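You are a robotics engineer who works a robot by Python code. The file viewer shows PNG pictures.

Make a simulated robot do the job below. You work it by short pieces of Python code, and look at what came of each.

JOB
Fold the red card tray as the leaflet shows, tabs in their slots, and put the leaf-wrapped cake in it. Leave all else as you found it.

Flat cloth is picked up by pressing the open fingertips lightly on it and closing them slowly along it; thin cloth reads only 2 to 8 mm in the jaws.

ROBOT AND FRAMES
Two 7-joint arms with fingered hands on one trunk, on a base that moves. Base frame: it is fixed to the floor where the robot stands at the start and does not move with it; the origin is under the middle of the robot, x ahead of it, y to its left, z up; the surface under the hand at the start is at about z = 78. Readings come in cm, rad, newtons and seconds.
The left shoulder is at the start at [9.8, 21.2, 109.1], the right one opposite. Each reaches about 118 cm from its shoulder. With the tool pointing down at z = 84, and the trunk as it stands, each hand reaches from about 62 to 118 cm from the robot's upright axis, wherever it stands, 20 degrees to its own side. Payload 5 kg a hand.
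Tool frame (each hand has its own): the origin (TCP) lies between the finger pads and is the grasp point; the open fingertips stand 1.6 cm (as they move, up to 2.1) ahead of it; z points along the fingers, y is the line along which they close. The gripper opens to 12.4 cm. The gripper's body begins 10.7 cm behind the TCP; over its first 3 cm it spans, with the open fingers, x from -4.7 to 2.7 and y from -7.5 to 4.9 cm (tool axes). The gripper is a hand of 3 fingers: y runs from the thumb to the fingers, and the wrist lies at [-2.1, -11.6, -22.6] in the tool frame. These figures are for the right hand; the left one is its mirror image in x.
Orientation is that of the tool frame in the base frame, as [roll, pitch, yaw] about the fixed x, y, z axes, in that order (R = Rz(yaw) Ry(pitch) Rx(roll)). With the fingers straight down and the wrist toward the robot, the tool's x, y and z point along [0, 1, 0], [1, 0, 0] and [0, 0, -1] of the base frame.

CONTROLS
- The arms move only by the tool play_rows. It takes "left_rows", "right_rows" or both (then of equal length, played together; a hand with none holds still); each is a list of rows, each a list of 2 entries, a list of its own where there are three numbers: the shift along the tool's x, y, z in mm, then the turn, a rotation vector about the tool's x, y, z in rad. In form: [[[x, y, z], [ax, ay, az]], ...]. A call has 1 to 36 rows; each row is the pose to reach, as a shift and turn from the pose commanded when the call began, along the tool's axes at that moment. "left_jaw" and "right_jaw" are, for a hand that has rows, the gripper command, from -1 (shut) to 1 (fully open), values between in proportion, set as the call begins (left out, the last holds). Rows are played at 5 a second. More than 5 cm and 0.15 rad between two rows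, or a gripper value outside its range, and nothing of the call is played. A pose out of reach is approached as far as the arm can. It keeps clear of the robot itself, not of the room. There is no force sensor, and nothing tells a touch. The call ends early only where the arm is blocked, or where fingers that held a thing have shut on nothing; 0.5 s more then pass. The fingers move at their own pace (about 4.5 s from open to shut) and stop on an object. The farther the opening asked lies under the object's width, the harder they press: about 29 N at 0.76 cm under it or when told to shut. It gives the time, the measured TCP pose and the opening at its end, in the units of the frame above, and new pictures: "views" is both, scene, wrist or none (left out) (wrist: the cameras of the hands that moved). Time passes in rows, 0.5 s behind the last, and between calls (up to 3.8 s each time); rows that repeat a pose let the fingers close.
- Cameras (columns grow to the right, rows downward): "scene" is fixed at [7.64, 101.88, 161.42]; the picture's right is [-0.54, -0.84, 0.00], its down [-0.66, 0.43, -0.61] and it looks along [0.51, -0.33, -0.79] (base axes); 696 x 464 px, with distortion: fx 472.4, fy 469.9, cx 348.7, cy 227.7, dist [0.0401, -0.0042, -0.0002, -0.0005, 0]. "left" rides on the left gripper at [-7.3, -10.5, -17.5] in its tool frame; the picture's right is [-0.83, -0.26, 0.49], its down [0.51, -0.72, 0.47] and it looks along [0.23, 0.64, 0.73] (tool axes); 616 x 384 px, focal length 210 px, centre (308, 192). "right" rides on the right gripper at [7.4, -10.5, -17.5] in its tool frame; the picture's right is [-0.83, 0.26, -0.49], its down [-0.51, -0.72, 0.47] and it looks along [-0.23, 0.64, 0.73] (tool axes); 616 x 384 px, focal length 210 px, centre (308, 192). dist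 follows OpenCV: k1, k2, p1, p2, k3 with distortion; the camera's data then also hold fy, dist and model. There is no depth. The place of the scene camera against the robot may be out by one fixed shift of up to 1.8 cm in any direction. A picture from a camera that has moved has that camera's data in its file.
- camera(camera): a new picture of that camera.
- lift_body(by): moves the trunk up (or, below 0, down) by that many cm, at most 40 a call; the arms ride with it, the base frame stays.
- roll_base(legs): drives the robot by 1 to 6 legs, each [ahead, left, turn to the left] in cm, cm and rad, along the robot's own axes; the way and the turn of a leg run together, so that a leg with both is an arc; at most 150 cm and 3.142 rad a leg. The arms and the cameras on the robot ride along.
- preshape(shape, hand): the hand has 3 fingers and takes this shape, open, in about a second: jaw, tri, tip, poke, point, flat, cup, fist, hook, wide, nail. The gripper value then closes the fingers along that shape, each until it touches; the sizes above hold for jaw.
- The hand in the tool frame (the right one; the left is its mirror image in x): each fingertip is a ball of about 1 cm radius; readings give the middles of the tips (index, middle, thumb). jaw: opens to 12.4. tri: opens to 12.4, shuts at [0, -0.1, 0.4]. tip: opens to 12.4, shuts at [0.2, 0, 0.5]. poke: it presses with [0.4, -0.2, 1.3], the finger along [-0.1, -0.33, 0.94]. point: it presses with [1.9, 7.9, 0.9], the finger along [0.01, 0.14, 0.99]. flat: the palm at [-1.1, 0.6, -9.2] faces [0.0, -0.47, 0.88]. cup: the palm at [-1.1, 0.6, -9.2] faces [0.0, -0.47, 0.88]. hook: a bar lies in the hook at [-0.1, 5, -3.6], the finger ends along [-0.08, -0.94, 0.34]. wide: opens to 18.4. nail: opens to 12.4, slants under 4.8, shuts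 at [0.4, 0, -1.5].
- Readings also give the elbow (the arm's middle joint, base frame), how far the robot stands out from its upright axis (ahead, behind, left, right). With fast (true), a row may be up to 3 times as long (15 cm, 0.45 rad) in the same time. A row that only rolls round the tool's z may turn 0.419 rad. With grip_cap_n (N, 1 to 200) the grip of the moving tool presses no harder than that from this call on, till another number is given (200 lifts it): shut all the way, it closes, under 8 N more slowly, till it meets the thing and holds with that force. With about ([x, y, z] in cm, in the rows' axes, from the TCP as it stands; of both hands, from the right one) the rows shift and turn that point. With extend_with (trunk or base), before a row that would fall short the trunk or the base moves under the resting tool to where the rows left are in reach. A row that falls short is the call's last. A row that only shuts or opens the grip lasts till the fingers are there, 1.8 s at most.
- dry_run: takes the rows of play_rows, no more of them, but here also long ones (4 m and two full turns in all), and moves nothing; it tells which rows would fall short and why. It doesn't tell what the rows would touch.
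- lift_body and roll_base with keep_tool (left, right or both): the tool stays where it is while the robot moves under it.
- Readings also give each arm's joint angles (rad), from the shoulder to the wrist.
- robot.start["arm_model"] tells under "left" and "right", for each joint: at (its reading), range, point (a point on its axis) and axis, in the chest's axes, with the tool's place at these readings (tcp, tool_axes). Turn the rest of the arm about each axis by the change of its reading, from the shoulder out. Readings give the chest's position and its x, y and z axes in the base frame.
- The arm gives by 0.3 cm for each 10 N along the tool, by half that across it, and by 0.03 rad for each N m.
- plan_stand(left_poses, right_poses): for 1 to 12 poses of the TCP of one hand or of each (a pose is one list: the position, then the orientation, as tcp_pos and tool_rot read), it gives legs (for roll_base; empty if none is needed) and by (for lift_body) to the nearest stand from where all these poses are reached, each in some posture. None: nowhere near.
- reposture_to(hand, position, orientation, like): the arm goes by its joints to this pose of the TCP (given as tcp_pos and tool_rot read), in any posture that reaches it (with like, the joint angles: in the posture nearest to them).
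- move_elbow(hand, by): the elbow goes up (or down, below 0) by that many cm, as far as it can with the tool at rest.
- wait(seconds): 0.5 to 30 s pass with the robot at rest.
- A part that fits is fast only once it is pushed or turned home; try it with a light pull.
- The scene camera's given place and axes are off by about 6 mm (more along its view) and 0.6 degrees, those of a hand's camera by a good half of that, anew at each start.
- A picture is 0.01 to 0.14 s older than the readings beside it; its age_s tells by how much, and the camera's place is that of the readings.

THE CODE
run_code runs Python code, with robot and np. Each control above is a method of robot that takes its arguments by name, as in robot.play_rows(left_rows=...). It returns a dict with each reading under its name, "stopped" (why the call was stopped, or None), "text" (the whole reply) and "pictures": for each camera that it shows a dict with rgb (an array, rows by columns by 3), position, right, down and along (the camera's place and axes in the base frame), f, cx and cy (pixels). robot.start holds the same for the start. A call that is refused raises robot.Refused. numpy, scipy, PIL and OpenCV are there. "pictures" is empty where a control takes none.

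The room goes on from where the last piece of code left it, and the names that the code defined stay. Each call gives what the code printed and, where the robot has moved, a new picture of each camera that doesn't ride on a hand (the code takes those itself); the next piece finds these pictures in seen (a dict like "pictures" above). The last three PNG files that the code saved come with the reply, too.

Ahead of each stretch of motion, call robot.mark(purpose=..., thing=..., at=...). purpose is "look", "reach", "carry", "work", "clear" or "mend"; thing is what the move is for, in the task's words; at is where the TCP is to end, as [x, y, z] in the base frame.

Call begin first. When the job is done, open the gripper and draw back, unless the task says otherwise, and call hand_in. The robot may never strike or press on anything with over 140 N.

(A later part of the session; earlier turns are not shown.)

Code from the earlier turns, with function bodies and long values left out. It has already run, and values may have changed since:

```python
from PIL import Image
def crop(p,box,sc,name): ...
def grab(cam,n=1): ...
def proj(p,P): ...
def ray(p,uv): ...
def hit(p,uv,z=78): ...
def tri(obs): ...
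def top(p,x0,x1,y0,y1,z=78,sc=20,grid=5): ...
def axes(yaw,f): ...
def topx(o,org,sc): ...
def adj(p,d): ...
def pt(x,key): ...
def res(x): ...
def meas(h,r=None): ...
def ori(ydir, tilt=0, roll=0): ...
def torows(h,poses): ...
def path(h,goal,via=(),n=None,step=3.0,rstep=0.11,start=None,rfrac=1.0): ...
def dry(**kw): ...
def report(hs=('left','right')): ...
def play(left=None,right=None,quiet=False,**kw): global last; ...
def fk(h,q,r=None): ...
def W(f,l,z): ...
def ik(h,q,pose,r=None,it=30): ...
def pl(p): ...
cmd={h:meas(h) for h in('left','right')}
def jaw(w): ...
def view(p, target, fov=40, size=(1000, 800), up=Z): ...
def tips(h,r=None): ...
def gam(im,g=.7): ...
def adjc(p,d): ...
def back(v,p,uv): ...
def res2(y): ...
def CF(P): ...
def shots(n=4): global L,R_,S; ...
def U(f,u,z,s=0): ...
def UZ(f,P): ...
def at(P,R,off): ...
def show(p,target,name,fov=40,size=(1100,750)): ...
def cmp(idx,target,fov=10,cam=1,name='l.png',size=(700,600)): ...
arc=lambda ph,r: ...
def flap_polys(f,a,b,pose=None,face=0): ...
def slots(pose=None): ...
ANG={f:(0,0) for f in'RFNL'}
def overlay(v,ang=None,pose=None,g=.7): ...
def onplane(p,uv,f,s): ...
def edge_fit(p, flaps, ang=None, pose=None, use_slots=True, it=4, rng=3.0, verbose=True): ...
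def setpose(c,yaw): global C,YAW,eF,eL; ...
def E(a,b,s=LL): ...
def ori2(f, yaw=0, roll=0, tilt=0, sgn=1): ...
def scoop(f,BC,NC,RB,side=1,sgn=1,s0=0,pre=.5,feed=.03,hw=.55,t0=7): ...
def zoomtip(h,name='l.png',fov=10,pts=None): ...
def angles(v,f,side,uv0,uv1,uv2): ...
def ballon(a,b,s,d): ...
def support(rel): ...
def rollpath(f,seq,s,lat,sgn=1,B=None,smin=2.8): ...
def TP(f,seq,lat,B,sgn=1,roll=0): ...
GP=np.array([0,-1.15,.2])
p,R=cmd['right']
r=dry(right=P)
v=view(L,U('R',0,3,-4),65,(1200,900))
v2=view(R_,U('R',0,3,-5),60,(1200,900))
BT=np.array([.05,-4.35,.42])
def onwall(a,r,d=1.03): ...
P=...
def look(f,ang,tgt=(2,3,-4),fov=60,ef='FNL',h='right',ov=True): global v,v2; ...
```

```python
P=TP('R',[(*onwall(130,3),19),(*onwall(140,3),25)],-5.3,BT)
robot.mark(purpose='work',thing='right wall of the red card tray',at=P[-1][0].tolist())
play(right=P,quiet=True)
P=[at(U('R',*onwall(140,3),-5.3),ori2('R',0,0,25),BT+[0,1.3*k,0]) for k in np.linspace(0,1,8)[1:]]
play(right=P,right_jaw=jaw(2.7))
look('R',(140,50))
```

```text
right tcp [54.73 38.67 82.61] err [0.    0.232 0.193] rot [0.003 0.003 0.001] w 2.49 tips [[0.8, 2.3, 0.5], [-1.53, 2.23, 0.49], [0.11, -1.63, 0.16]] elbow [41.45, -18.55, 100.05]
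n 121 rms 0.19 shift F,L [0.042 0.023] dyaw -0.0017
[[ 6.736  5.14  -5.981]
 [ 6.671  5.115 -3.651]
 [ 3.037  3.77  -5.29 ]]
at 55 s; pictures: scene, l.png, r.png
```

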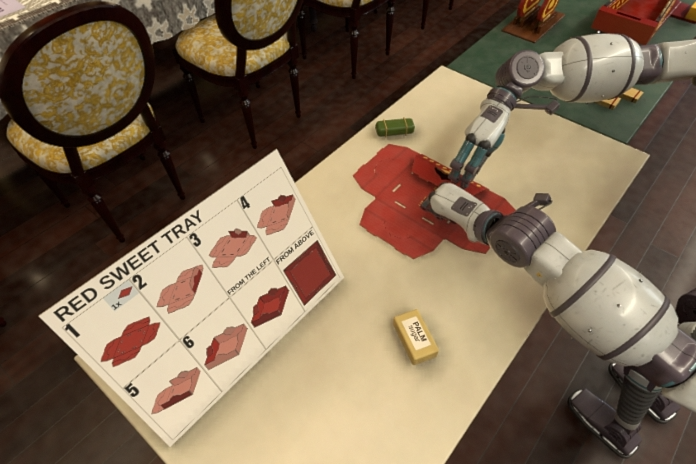

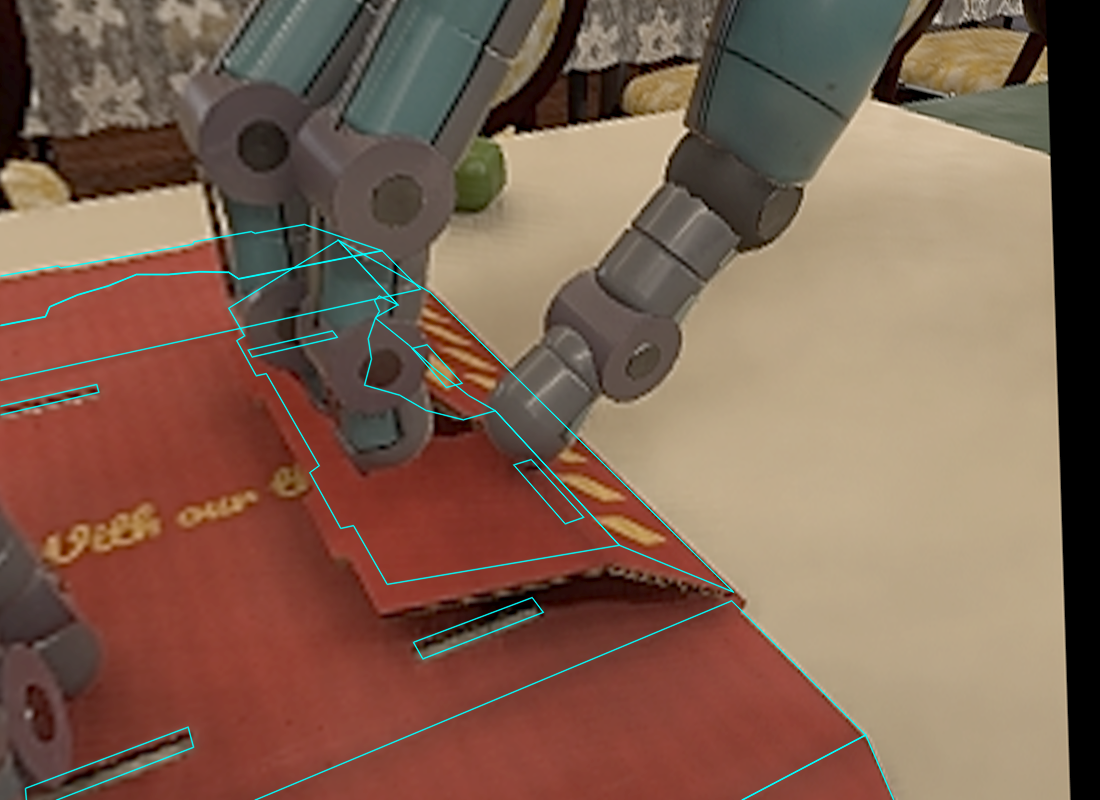

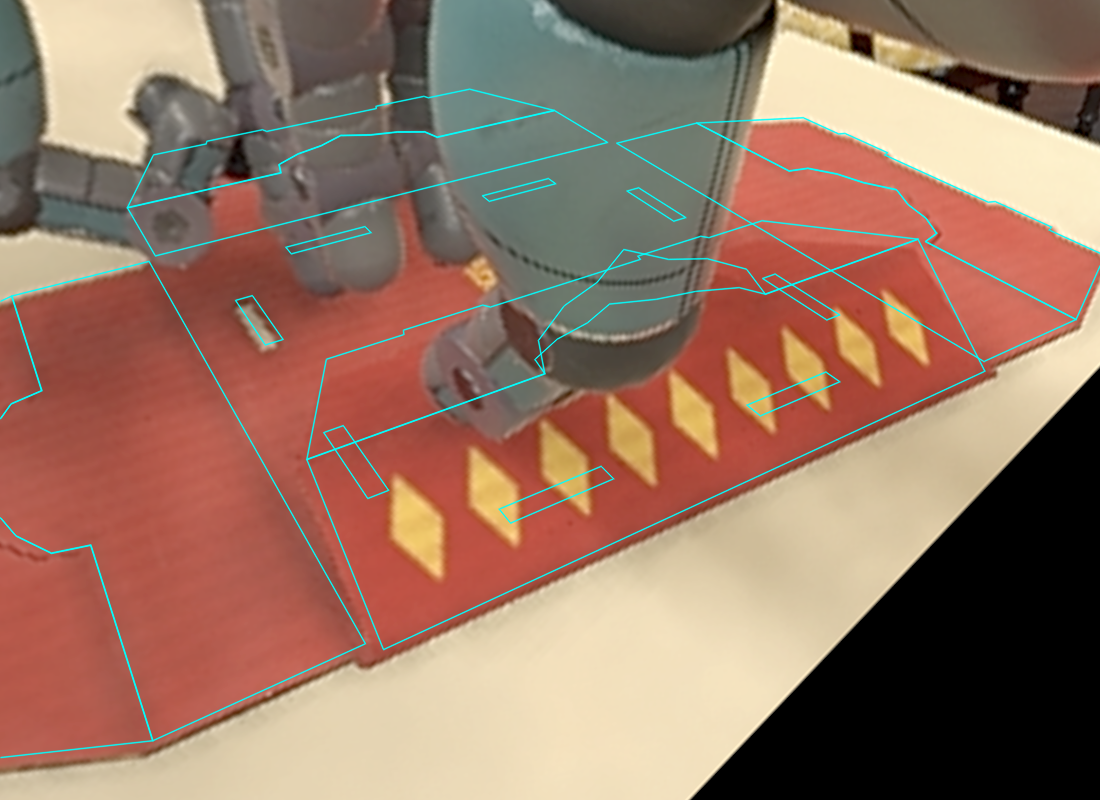

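```python
BF=np.array([0,2.25,.55])
p,R=cmd['right'];print(UZ('R',p+R@BF))
P=TP('R',[(6.25,4.5,18),(5.9,4.1,10),(5.4,3.85,4),(4.8,3.55,-2),(4.2,3.15,-8),(3.6,2.55,-13)],-5.3,BF)
robot.mark(purpose='work',thing='right wall of the red card tray',at=P[-1][0].tolist())
play(right=P)
look('R',(100,127),tgt=(1.5,2.5,-6),fov=50)
```

```text
[ 6.494  4.869 -5.25 ]
right tcp [55.65 35.85 81.55] err [ 0.156 -0.007 -0.042] rot [ 0.003 -0.003 -0.002] w 2.69 tips [[0.8, 2.3, 0.5], [-1.53, 2.23, 0.49], [-0.04, -2.49, 0.39]] elbow [47.87, -11.97, 112.07]
n 121 rms 0.19 shift F,L [0.043 0.003] dyaw -0.0015
[[ 3.61   2.547 -5.945]
 [ 3.539  2.582 -3.616]
 [-1.037  3.724 -5.119]]
at 56 s; pictures: scene, l.png, r.png
```

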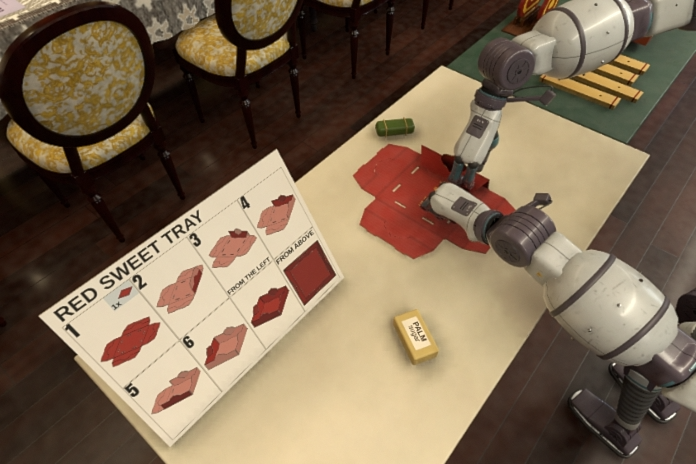

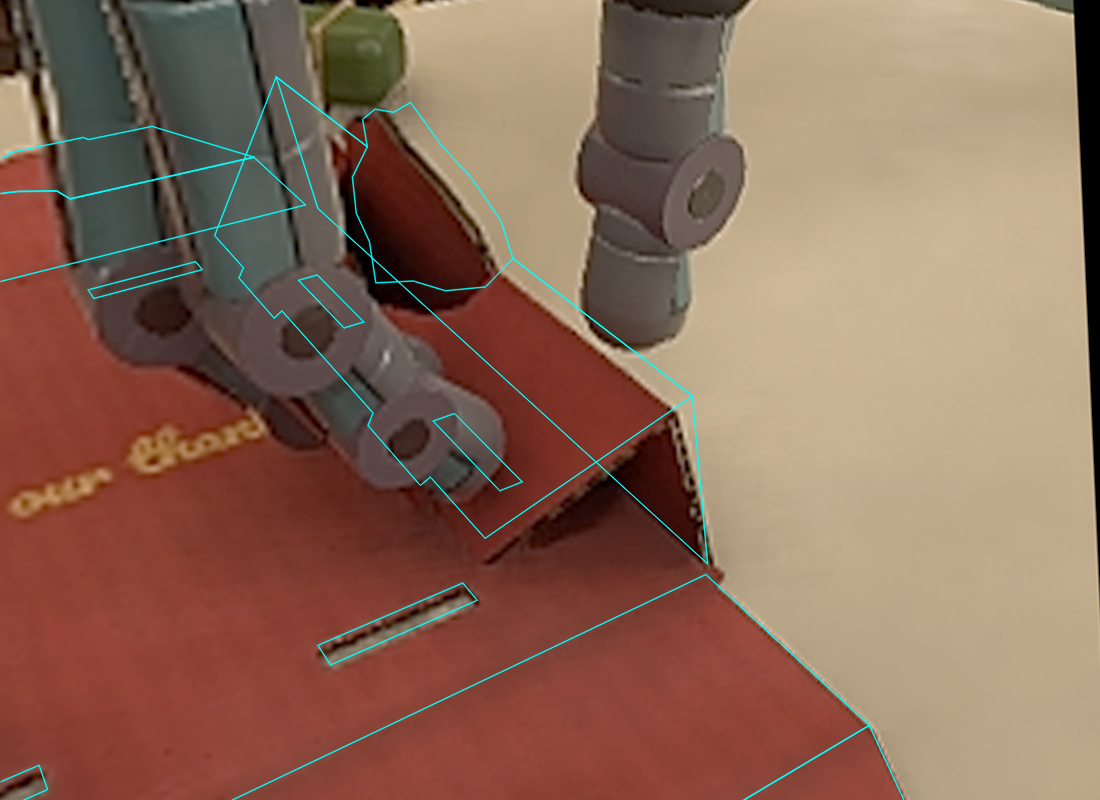

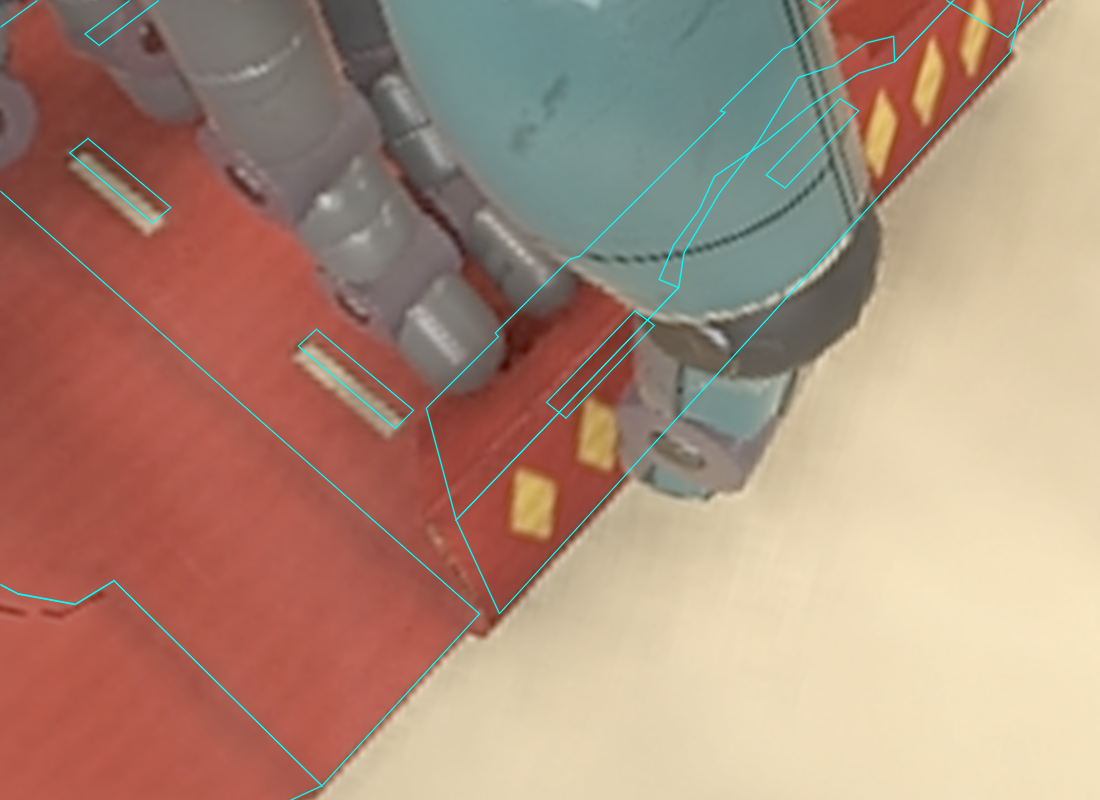

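```python
angles(v,'R',-1,(711,565),(673,413),(484,563))
P=TP('R',[(3.2,2.15,-13),(2.8,1.9,-13),(2.5,1.8,-13)],-5.3,BF)
robot.mark(purpose='work',thing='tabs of the right wall',at=P[-1][0].tolist())
play(right=P)
look('R',(92,152),tgt=(1.5,1.8,-7),fov=36,ov=False)
```

```text
[-0.103 -0.069] [1.113 3.968] [3.755 0.373] a 107 b 127 len 4.22 4.46
right tcp [55.94 34.66 80.78] err [ 0.114 -0.149 -0.062] rot [ 0.004 -0.004 -0.001] w 2.72 tips [[0.8, 2.3, 0.5], [-1.57, 2.36, 0.43], [-0.04, -2.49, 0.39]] elbow [48.13, -12.88, 111.64]
n 121 rms 0.19 shift F,L [0.044 0.005] dyaw -0.0016
[[ 2.387  1.776 -6.029]
 [ 2.459  1.843 -3.659]
 [-2.259  2.955 -5.199]]
at 57 s; pictures: scene, l.png, r.png
```

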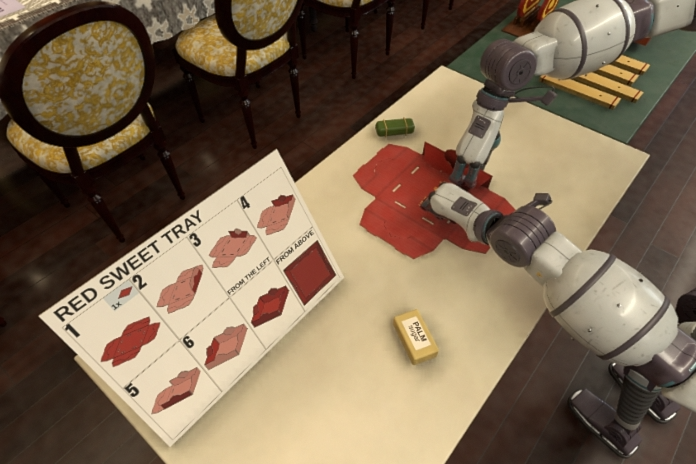

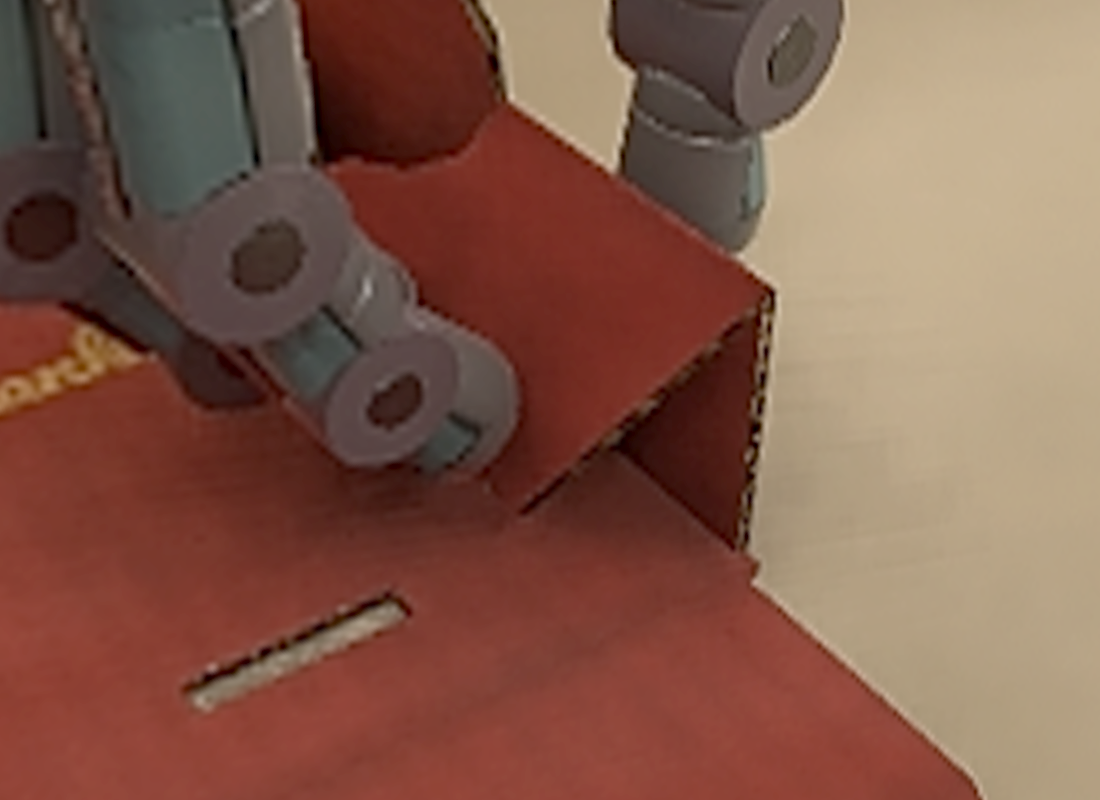

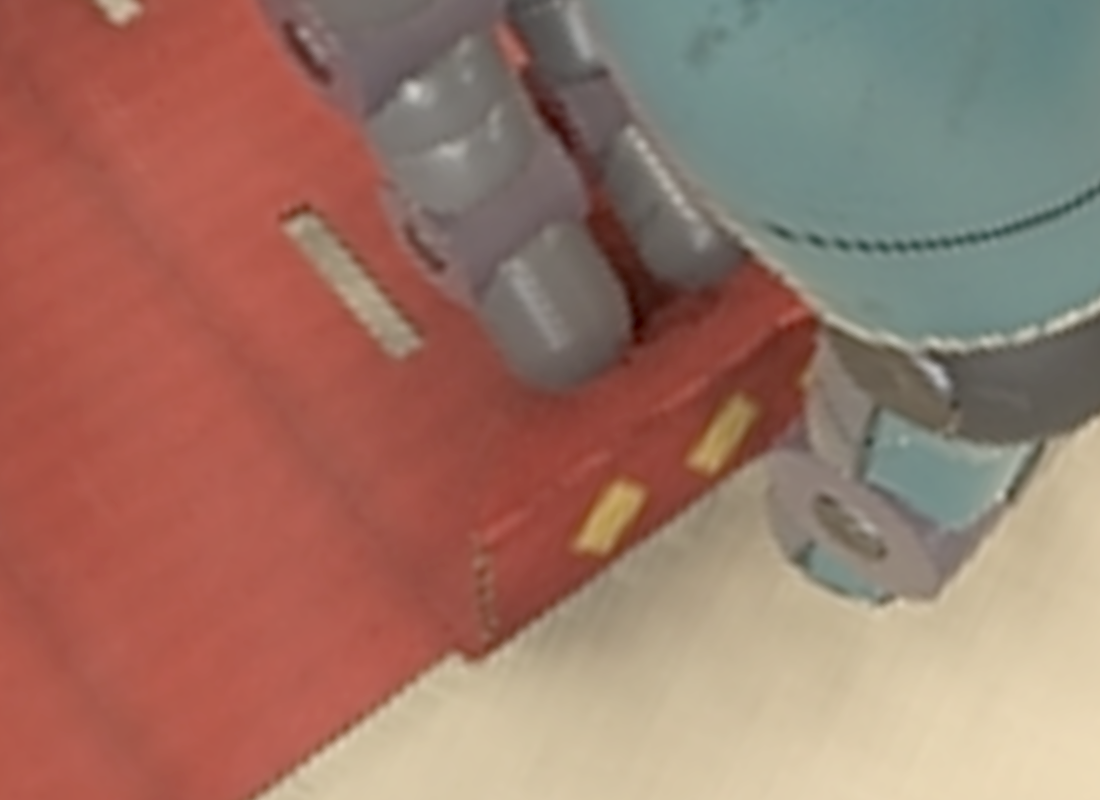

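```python
angles(v,'R',-1,(742,553),(769,294),(521,514))
vv=view(L,U('R',2,.5,-6),18,(1100,800));ANG['R']=(91,151);Image.fromarray(np.vstack([gam(vv['rgb'],.5)[150:650],overlay(vv,g=.5)[150:650]])).save('l.png')
vs=show(S,U('R',2,1,0),'s.png',14)
```

```text
[-0.12 -0.1 ] [-0.165  4.076] [2.138 0.291] a 89 b 149 len 4.18 4.43
at 57 s; pictures: l.png, s.png
```

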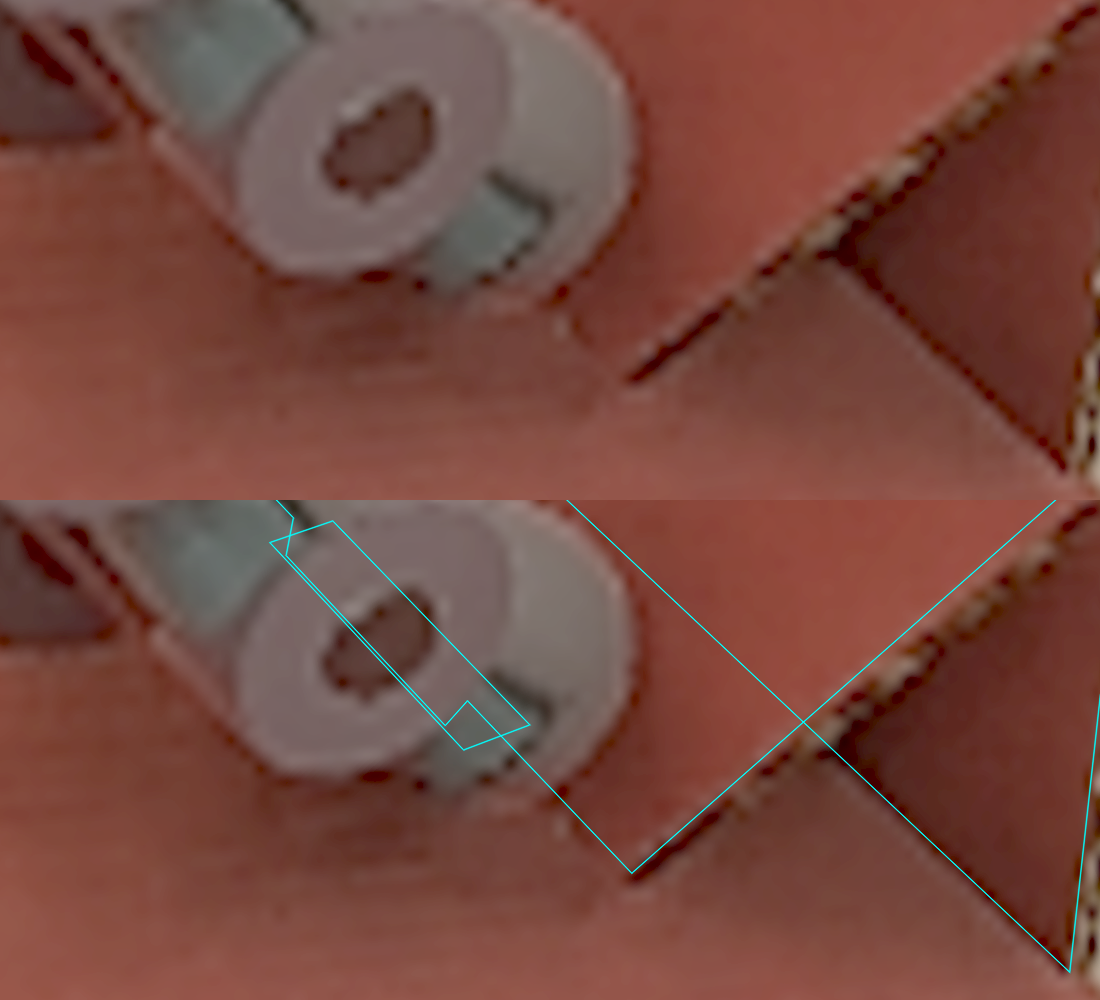

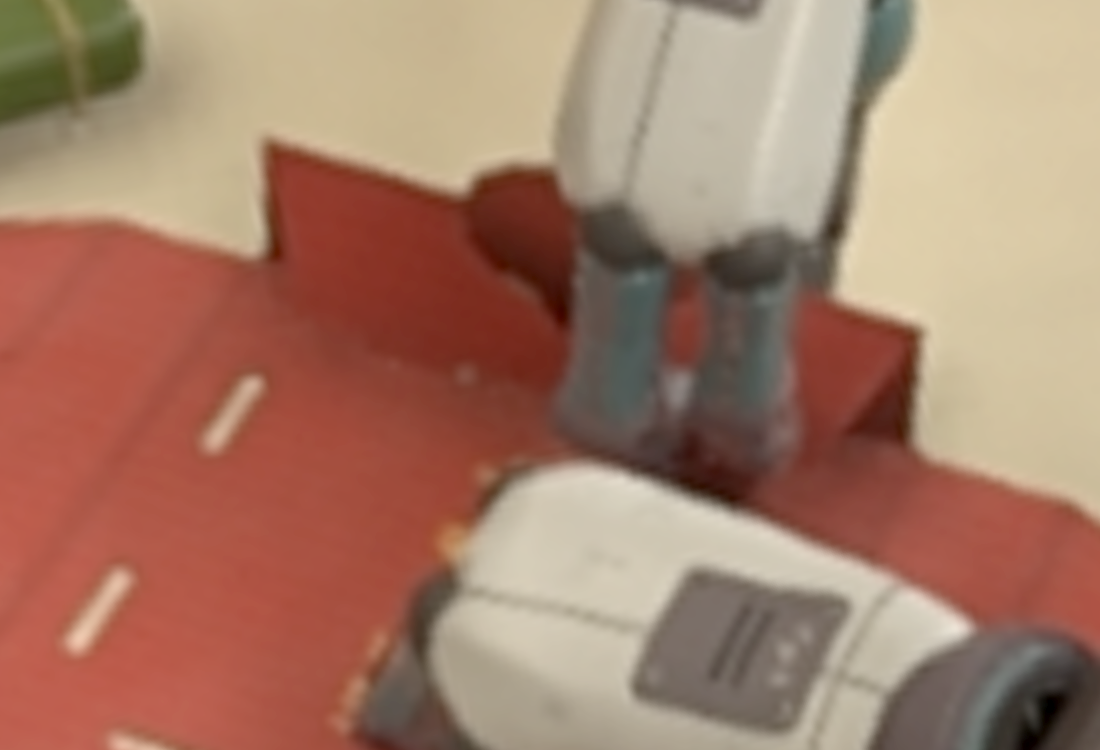

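```python
P=TP('R',[(2.35,1.75,-13),(2.22,1.7,-13)],-5.3,BF)
robot.mark(purpose='work',thing='tabs of the right wall',at=P[-1][0].tolist())
play(right=P);shots(4)
P=TP('R',[(2.7,2.0,-11),(3.4,2.6,-7),(3.7,3.8,-2)],-5.3,BF)
robot.mark(purpose='clear',thing='right wall of the red card tray',at=P[-1][0].tolist())
P=TP('R',[(2.6,2.0,-11),(3.0,2.8,-7),(3.1,4.2,-2),(3.2,5.8,3)],-5.3,BF)
play(right=P);shots(4);edge_fit(S,'FNL')
cmp((-3,-2,-1),U('R',1.5,1.8,-6),30,size=(600,560));cmp((-3,-2,-1),U('R',1.5,1.8,0),12,cam=0,name='s.png',size=(600,500))
```

```text
right tcp [55.99 34.46 80.73] err [ 0.08  -0.082 -0.012] rot [ 0.005 -0.002 -0.004] w 2.65 tips [[0.8, 2.3, 0.5], [-1.66, 2.41, 0.5], [-0.04, -2.49, 0.39]] elbow [47.89, -13.0, 111.72]
right tcp [55.88 35.25 84.46] err [ 0.203 -0.029  0.229] rot [-0.003  0.    -0.001] w 2.58 tips [[0.8, 2.3, 0.5], [-1.61, 2.26, 0.5], [-0.04, -2.49, 0.39]] elbow [47.06, -17.97, 108.75]
n 121 rms 0.19 shift F,L [0.044 0.008] dyaw -0.0016
at 59 s; pictures: scene, l.png, s.png
```

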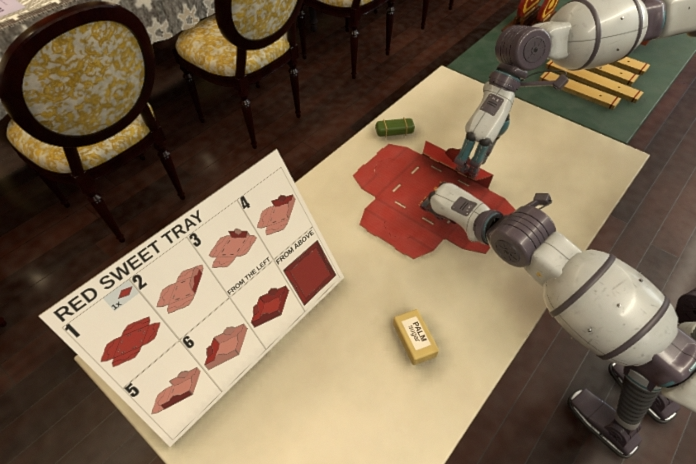

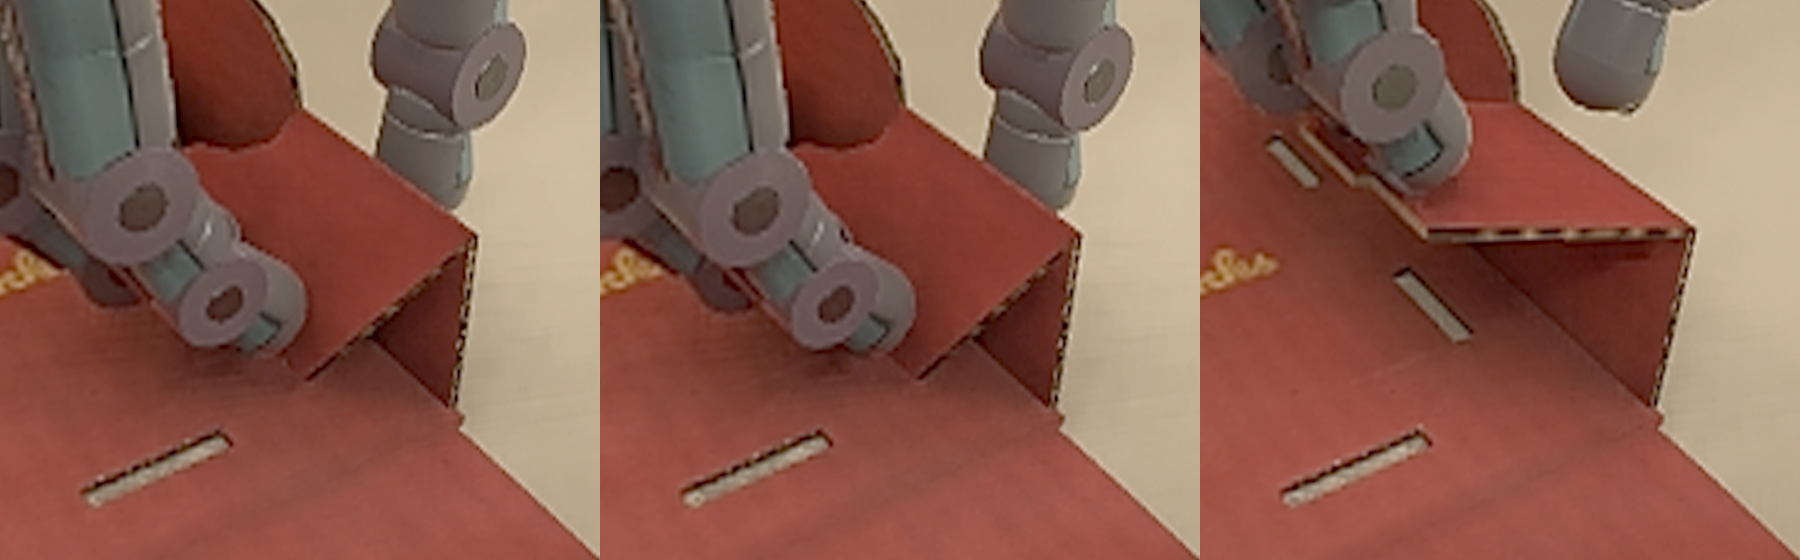

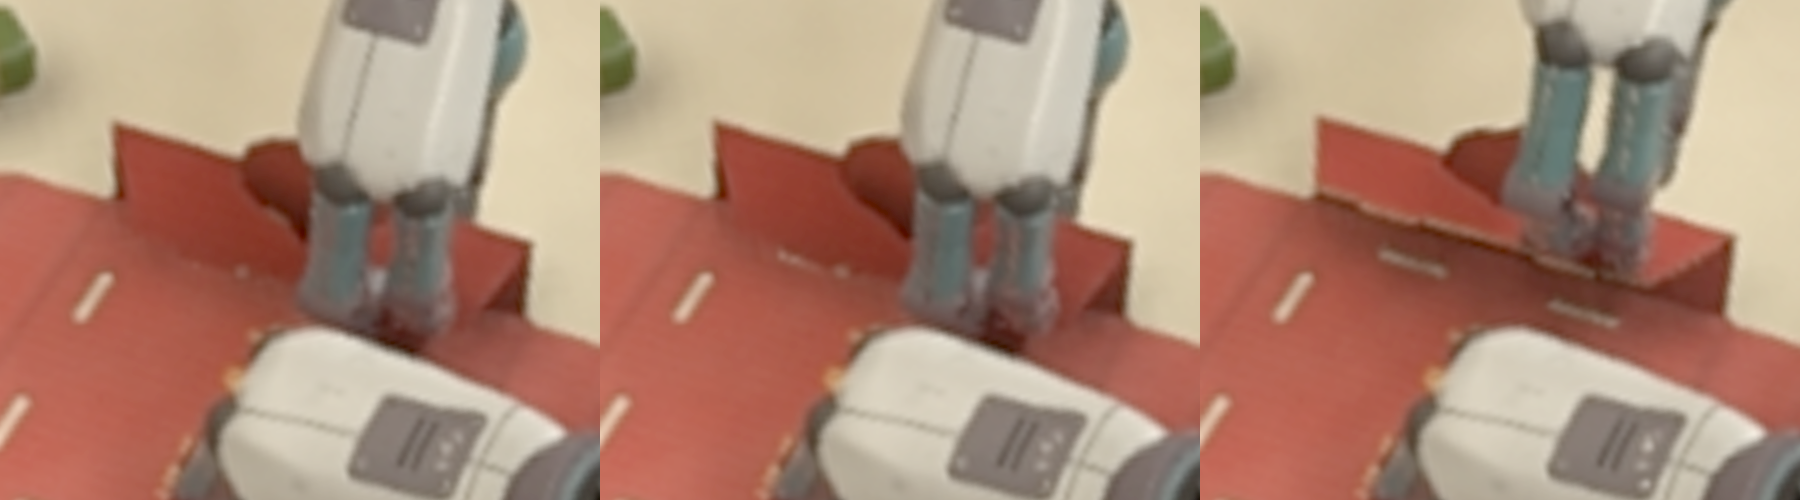

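```python
BM=np.array([0,-.05,.48])
P=TP('R',[(.8,5.6,1),(.8,5.3,-1),(.85,4.8,-3),(1.0,4.2,-6),(1.1,3.6,-9),(1.1,3.0,-11),(1.0,2.5,-12),(.85,2.2,-12)],-5.3,BM)
robot.mark(purpose='mend',thing='tabs of the right wall',at=P[-1][0].tolist())
play(right=P,right_jaw=jaw(1.4))
look('R',(93,153),tgt=(1.5,1.8,-7),fov=36,ov=False);vs=show(S,U('R',2,1,0),'s.png',14)
```

```text
right tcp [55.58 35.65 81.36] err [-0.075  0.3    0.701] rot [ 0.011 -0.006  0.006] w 1.59 tips [[0.86, 1.53, 0.5], [-1.65, 1.61, 0.32], [-0.06, -1.9, 0.48]] elbow [47.71, -12.55, 111.34]
n 121 rms 0.19 shift F,L [ 0.037 -0.004] dyaw -0.0015
[[ 2.702  2.557 -6.142]
 [ 2.832  2.74  -3.634]
 [-0.649  3.269 -5.208]]
at 61 s; pictures: scene, l.png, r.png, s.png
```

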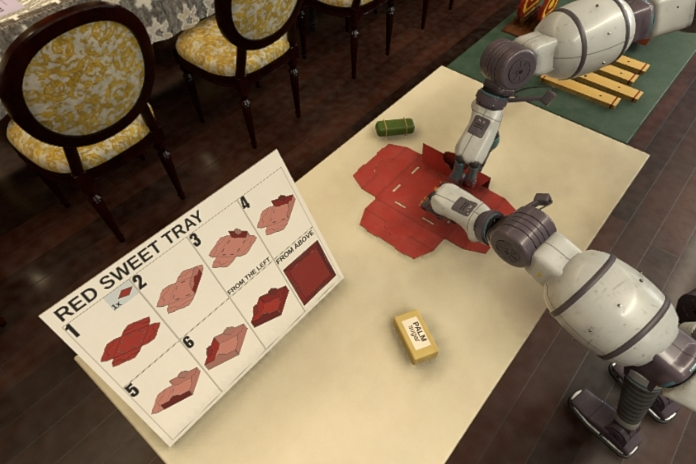

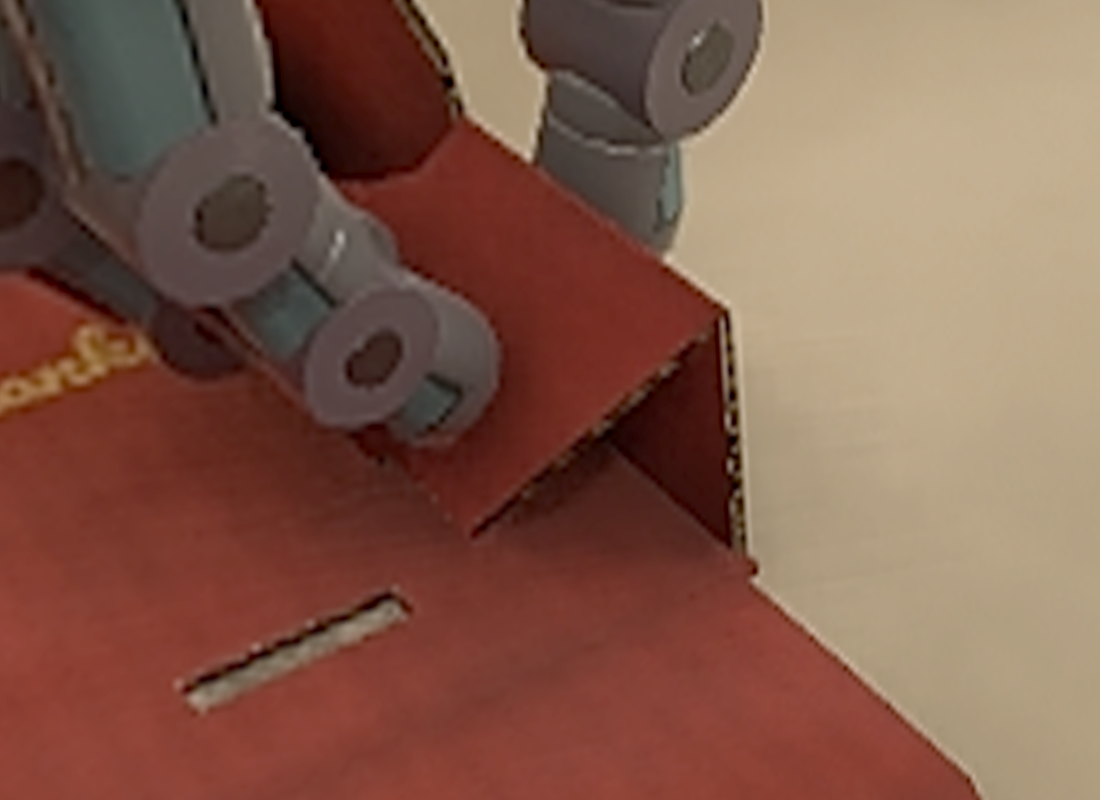

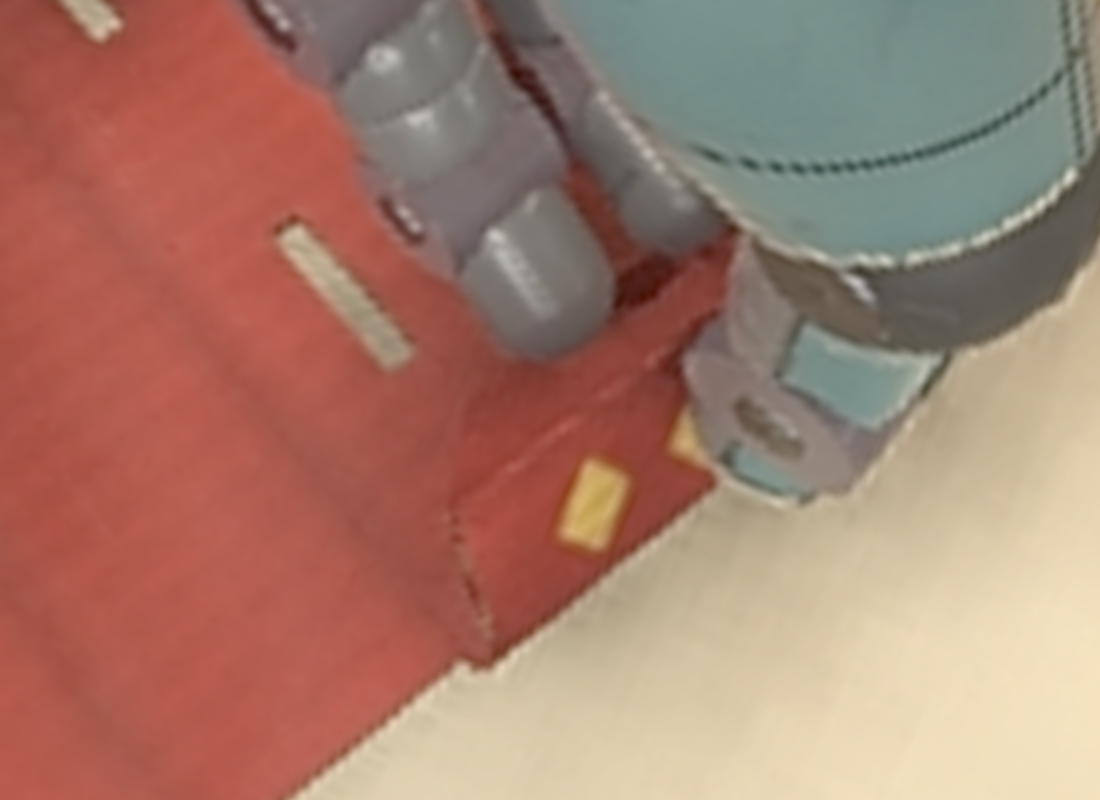

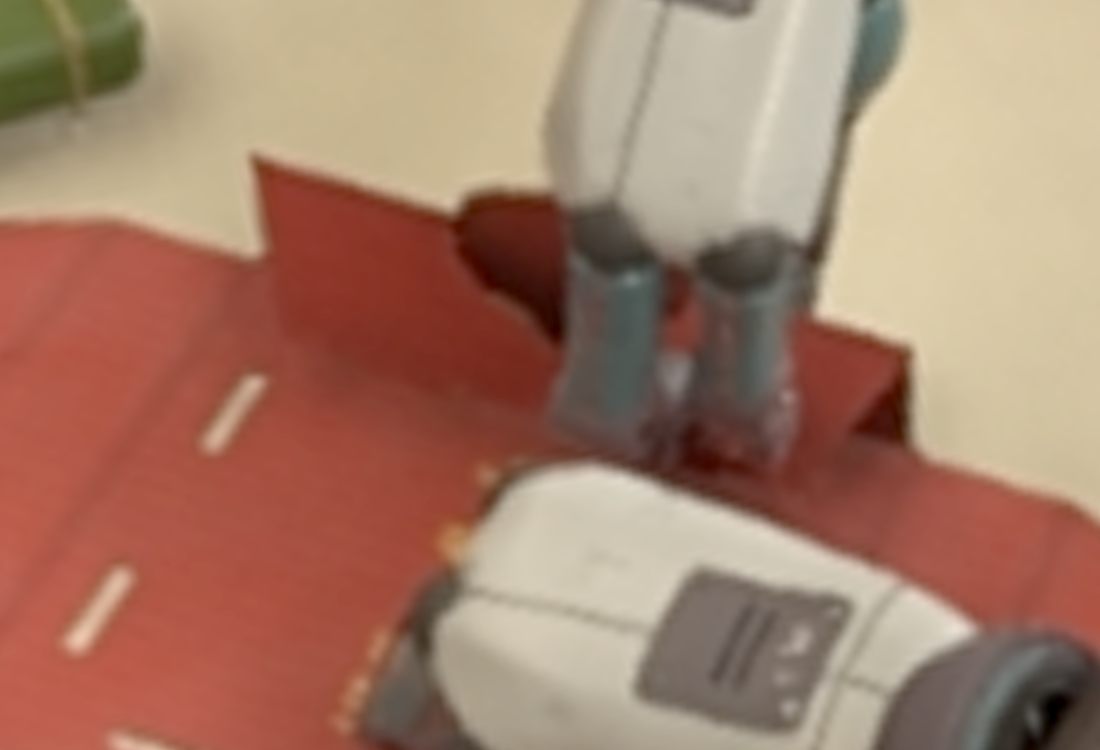

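```python
angles(v,'R',-1,(740,553),(723,311),(471,537))
P=TP('R',[(.8,2.8,-12),(.6,2.85,-12),(.45,2.75,-12),(.4,2.55,-12)],-5.3,BM)
robot.mark(purpose='work',thing='tabs of the right wall',at=P[-1][0].tolist())
play(right=P)
look('R',(93,153),tgt=(1.5,1.8,-7),fov=36,ov=False);vs=show(S,U('R',2,1,0),'s.png',14)
vv=view(L,U('R',2,.5,-6),18,(1100,800));Image.fromarray(np.vstack([gam(vv['rgb'],.5)[150:650],overlay(vv,g=.5)[150:650]])).save('r.png')
```

```text
[-0.089 -0.081] [0.536 4.101] [2.935 0.276] a 99 b 139 len 4.23 4.51
right tcp [55.82 35.09 81.34] err [0.03  0.17  0.331] rot [ 0.006 -0.003  0.004] w 1.43 tips [[0.8, 1.57, 0.48], [-1.59, 1.62, 0.44], [0.04, -1.81, 0.41]] elbow [47.9, -12.91, 111.59]
n 121 rms 0.19 shift F,L [ 0.04  -0.003] dyaw -0.0012
[[ 2.138  2.547 -6.023]
 [ 2.205  2.588 -3.633]
 [-1.154  3.306 -5.253]]
at 63 s; pictures: scene, l.png, s.png, r.png
```

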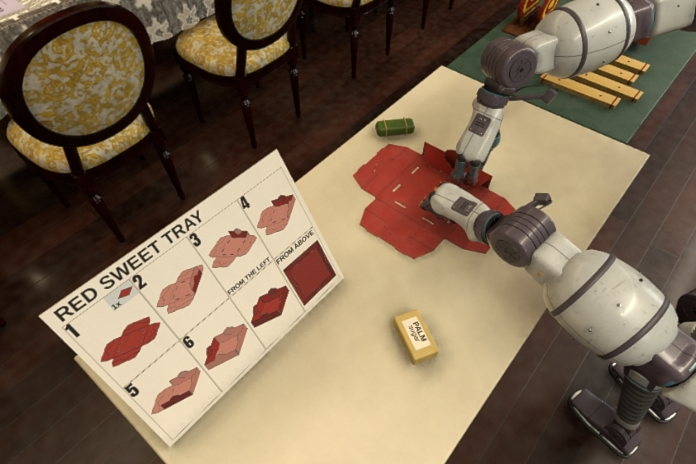

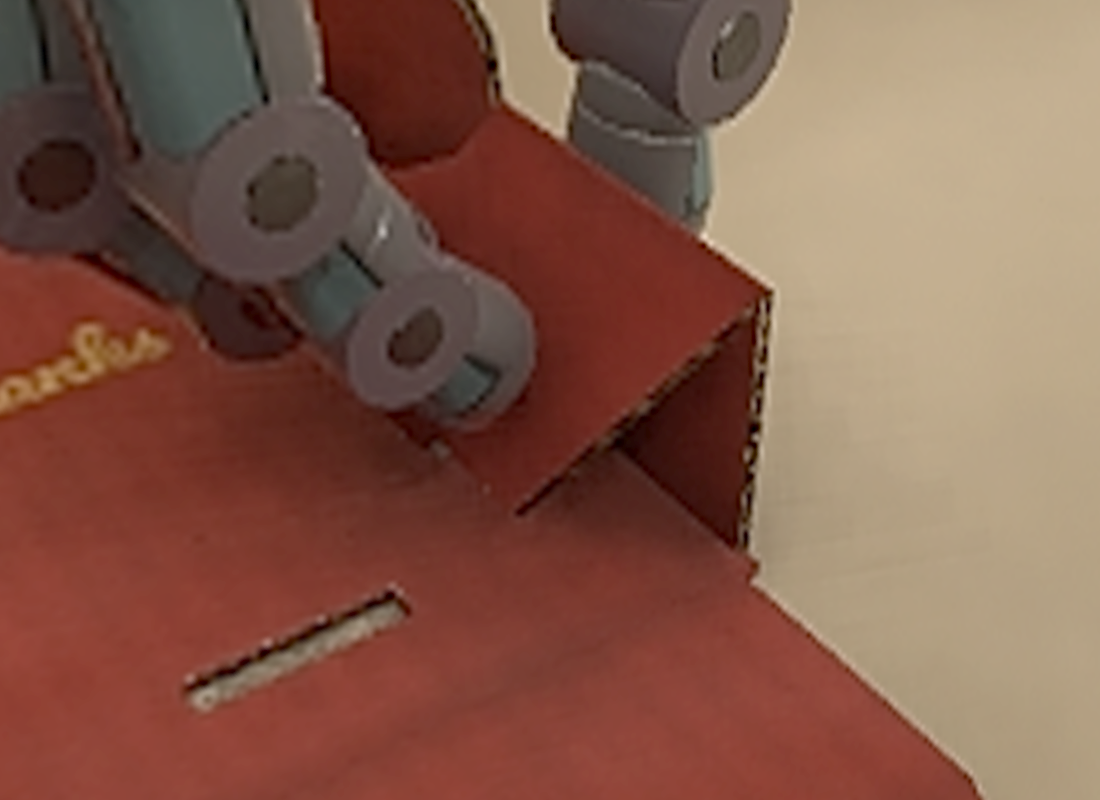

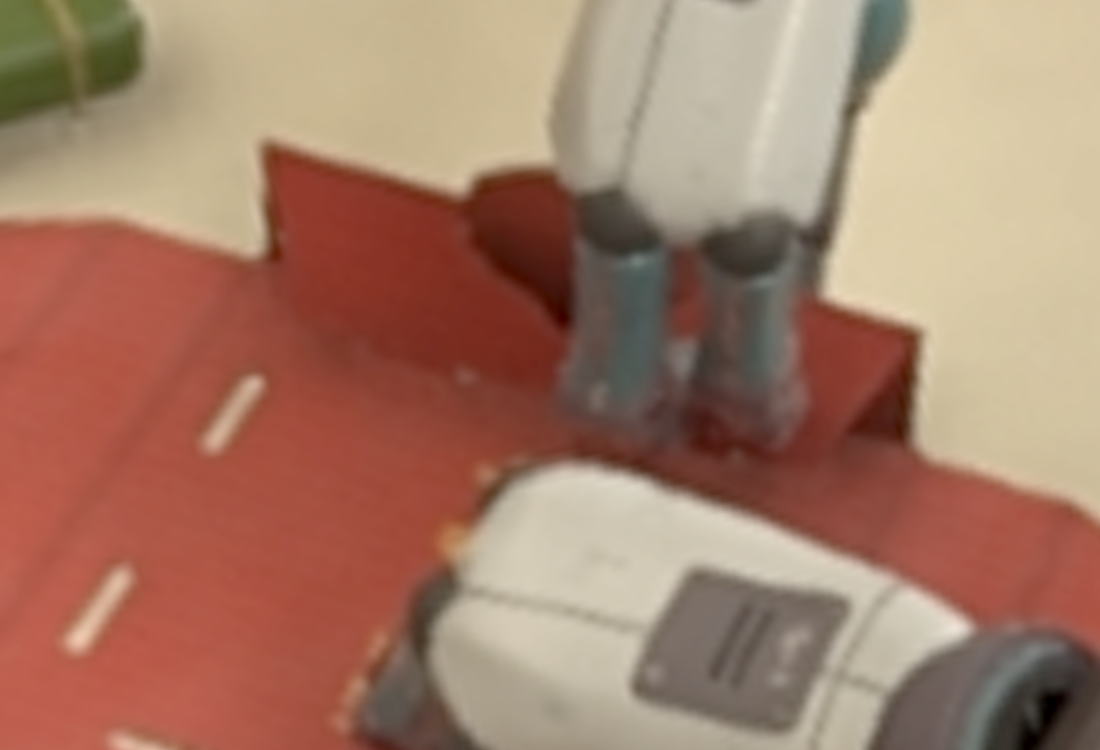

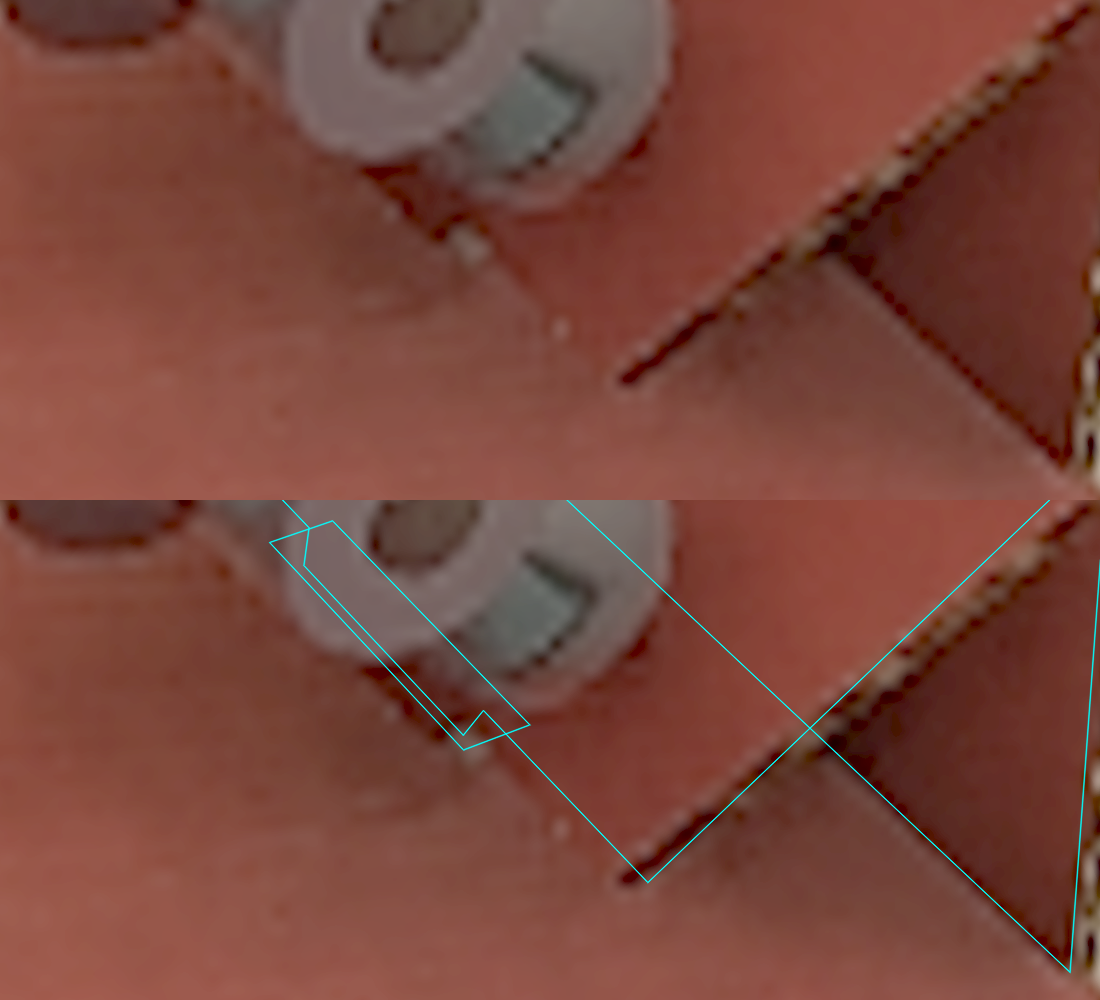

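```python
angles(v,'R',-1,(741,553),(767,294),(517,514))
P=TP('R',[(.25,2.55,-12),(.12,2.5,-12)],-5.3,BM)
robot.mark(purpose='work',thing='tabs of the right wall',at=P[-1][0].tolist())
play(right=P)
look('R',(93,153),tgt=(1.5,1.8,-7),fov=36,ov=False);vs=show(S,U('R',2,1,0),'s.png',14)
vv=view(L,U('R',2,.5,-6),18,(1100,800));Image.fromarray(np.vstack([gam(vv['rgb'],.5)[150:650],overlay(vv,g=.5)[150:650]])).save('r.png')
```

```text
[-0.099 -0.088] [-0.131  4.088] [2.202 0.324] a 90 b 149 len 4.18 4.43
right tcp [56.   34.78 81.16] err [0.125 0.126 0.201] rot [ 0.004 -0.005  0.001] w 1.26 tips [[0.8, 1.57, 0.48], [-1.59, 1.62, 0.44], [-0.05, -1.69, 0.36]] elbow [47.55, -13.22, 111.33]
n 120 rms 0.19 shift F,L [ 0.034 -0.001] dyaw -0.0018
[[ 1.788  2.362 -5.939]
 [ 1.848  2.405 -3.55 ]
 [-1.376  3.156 -5.091]]
at 64 s; pictures: scene, l.png, s.png, r.png
```

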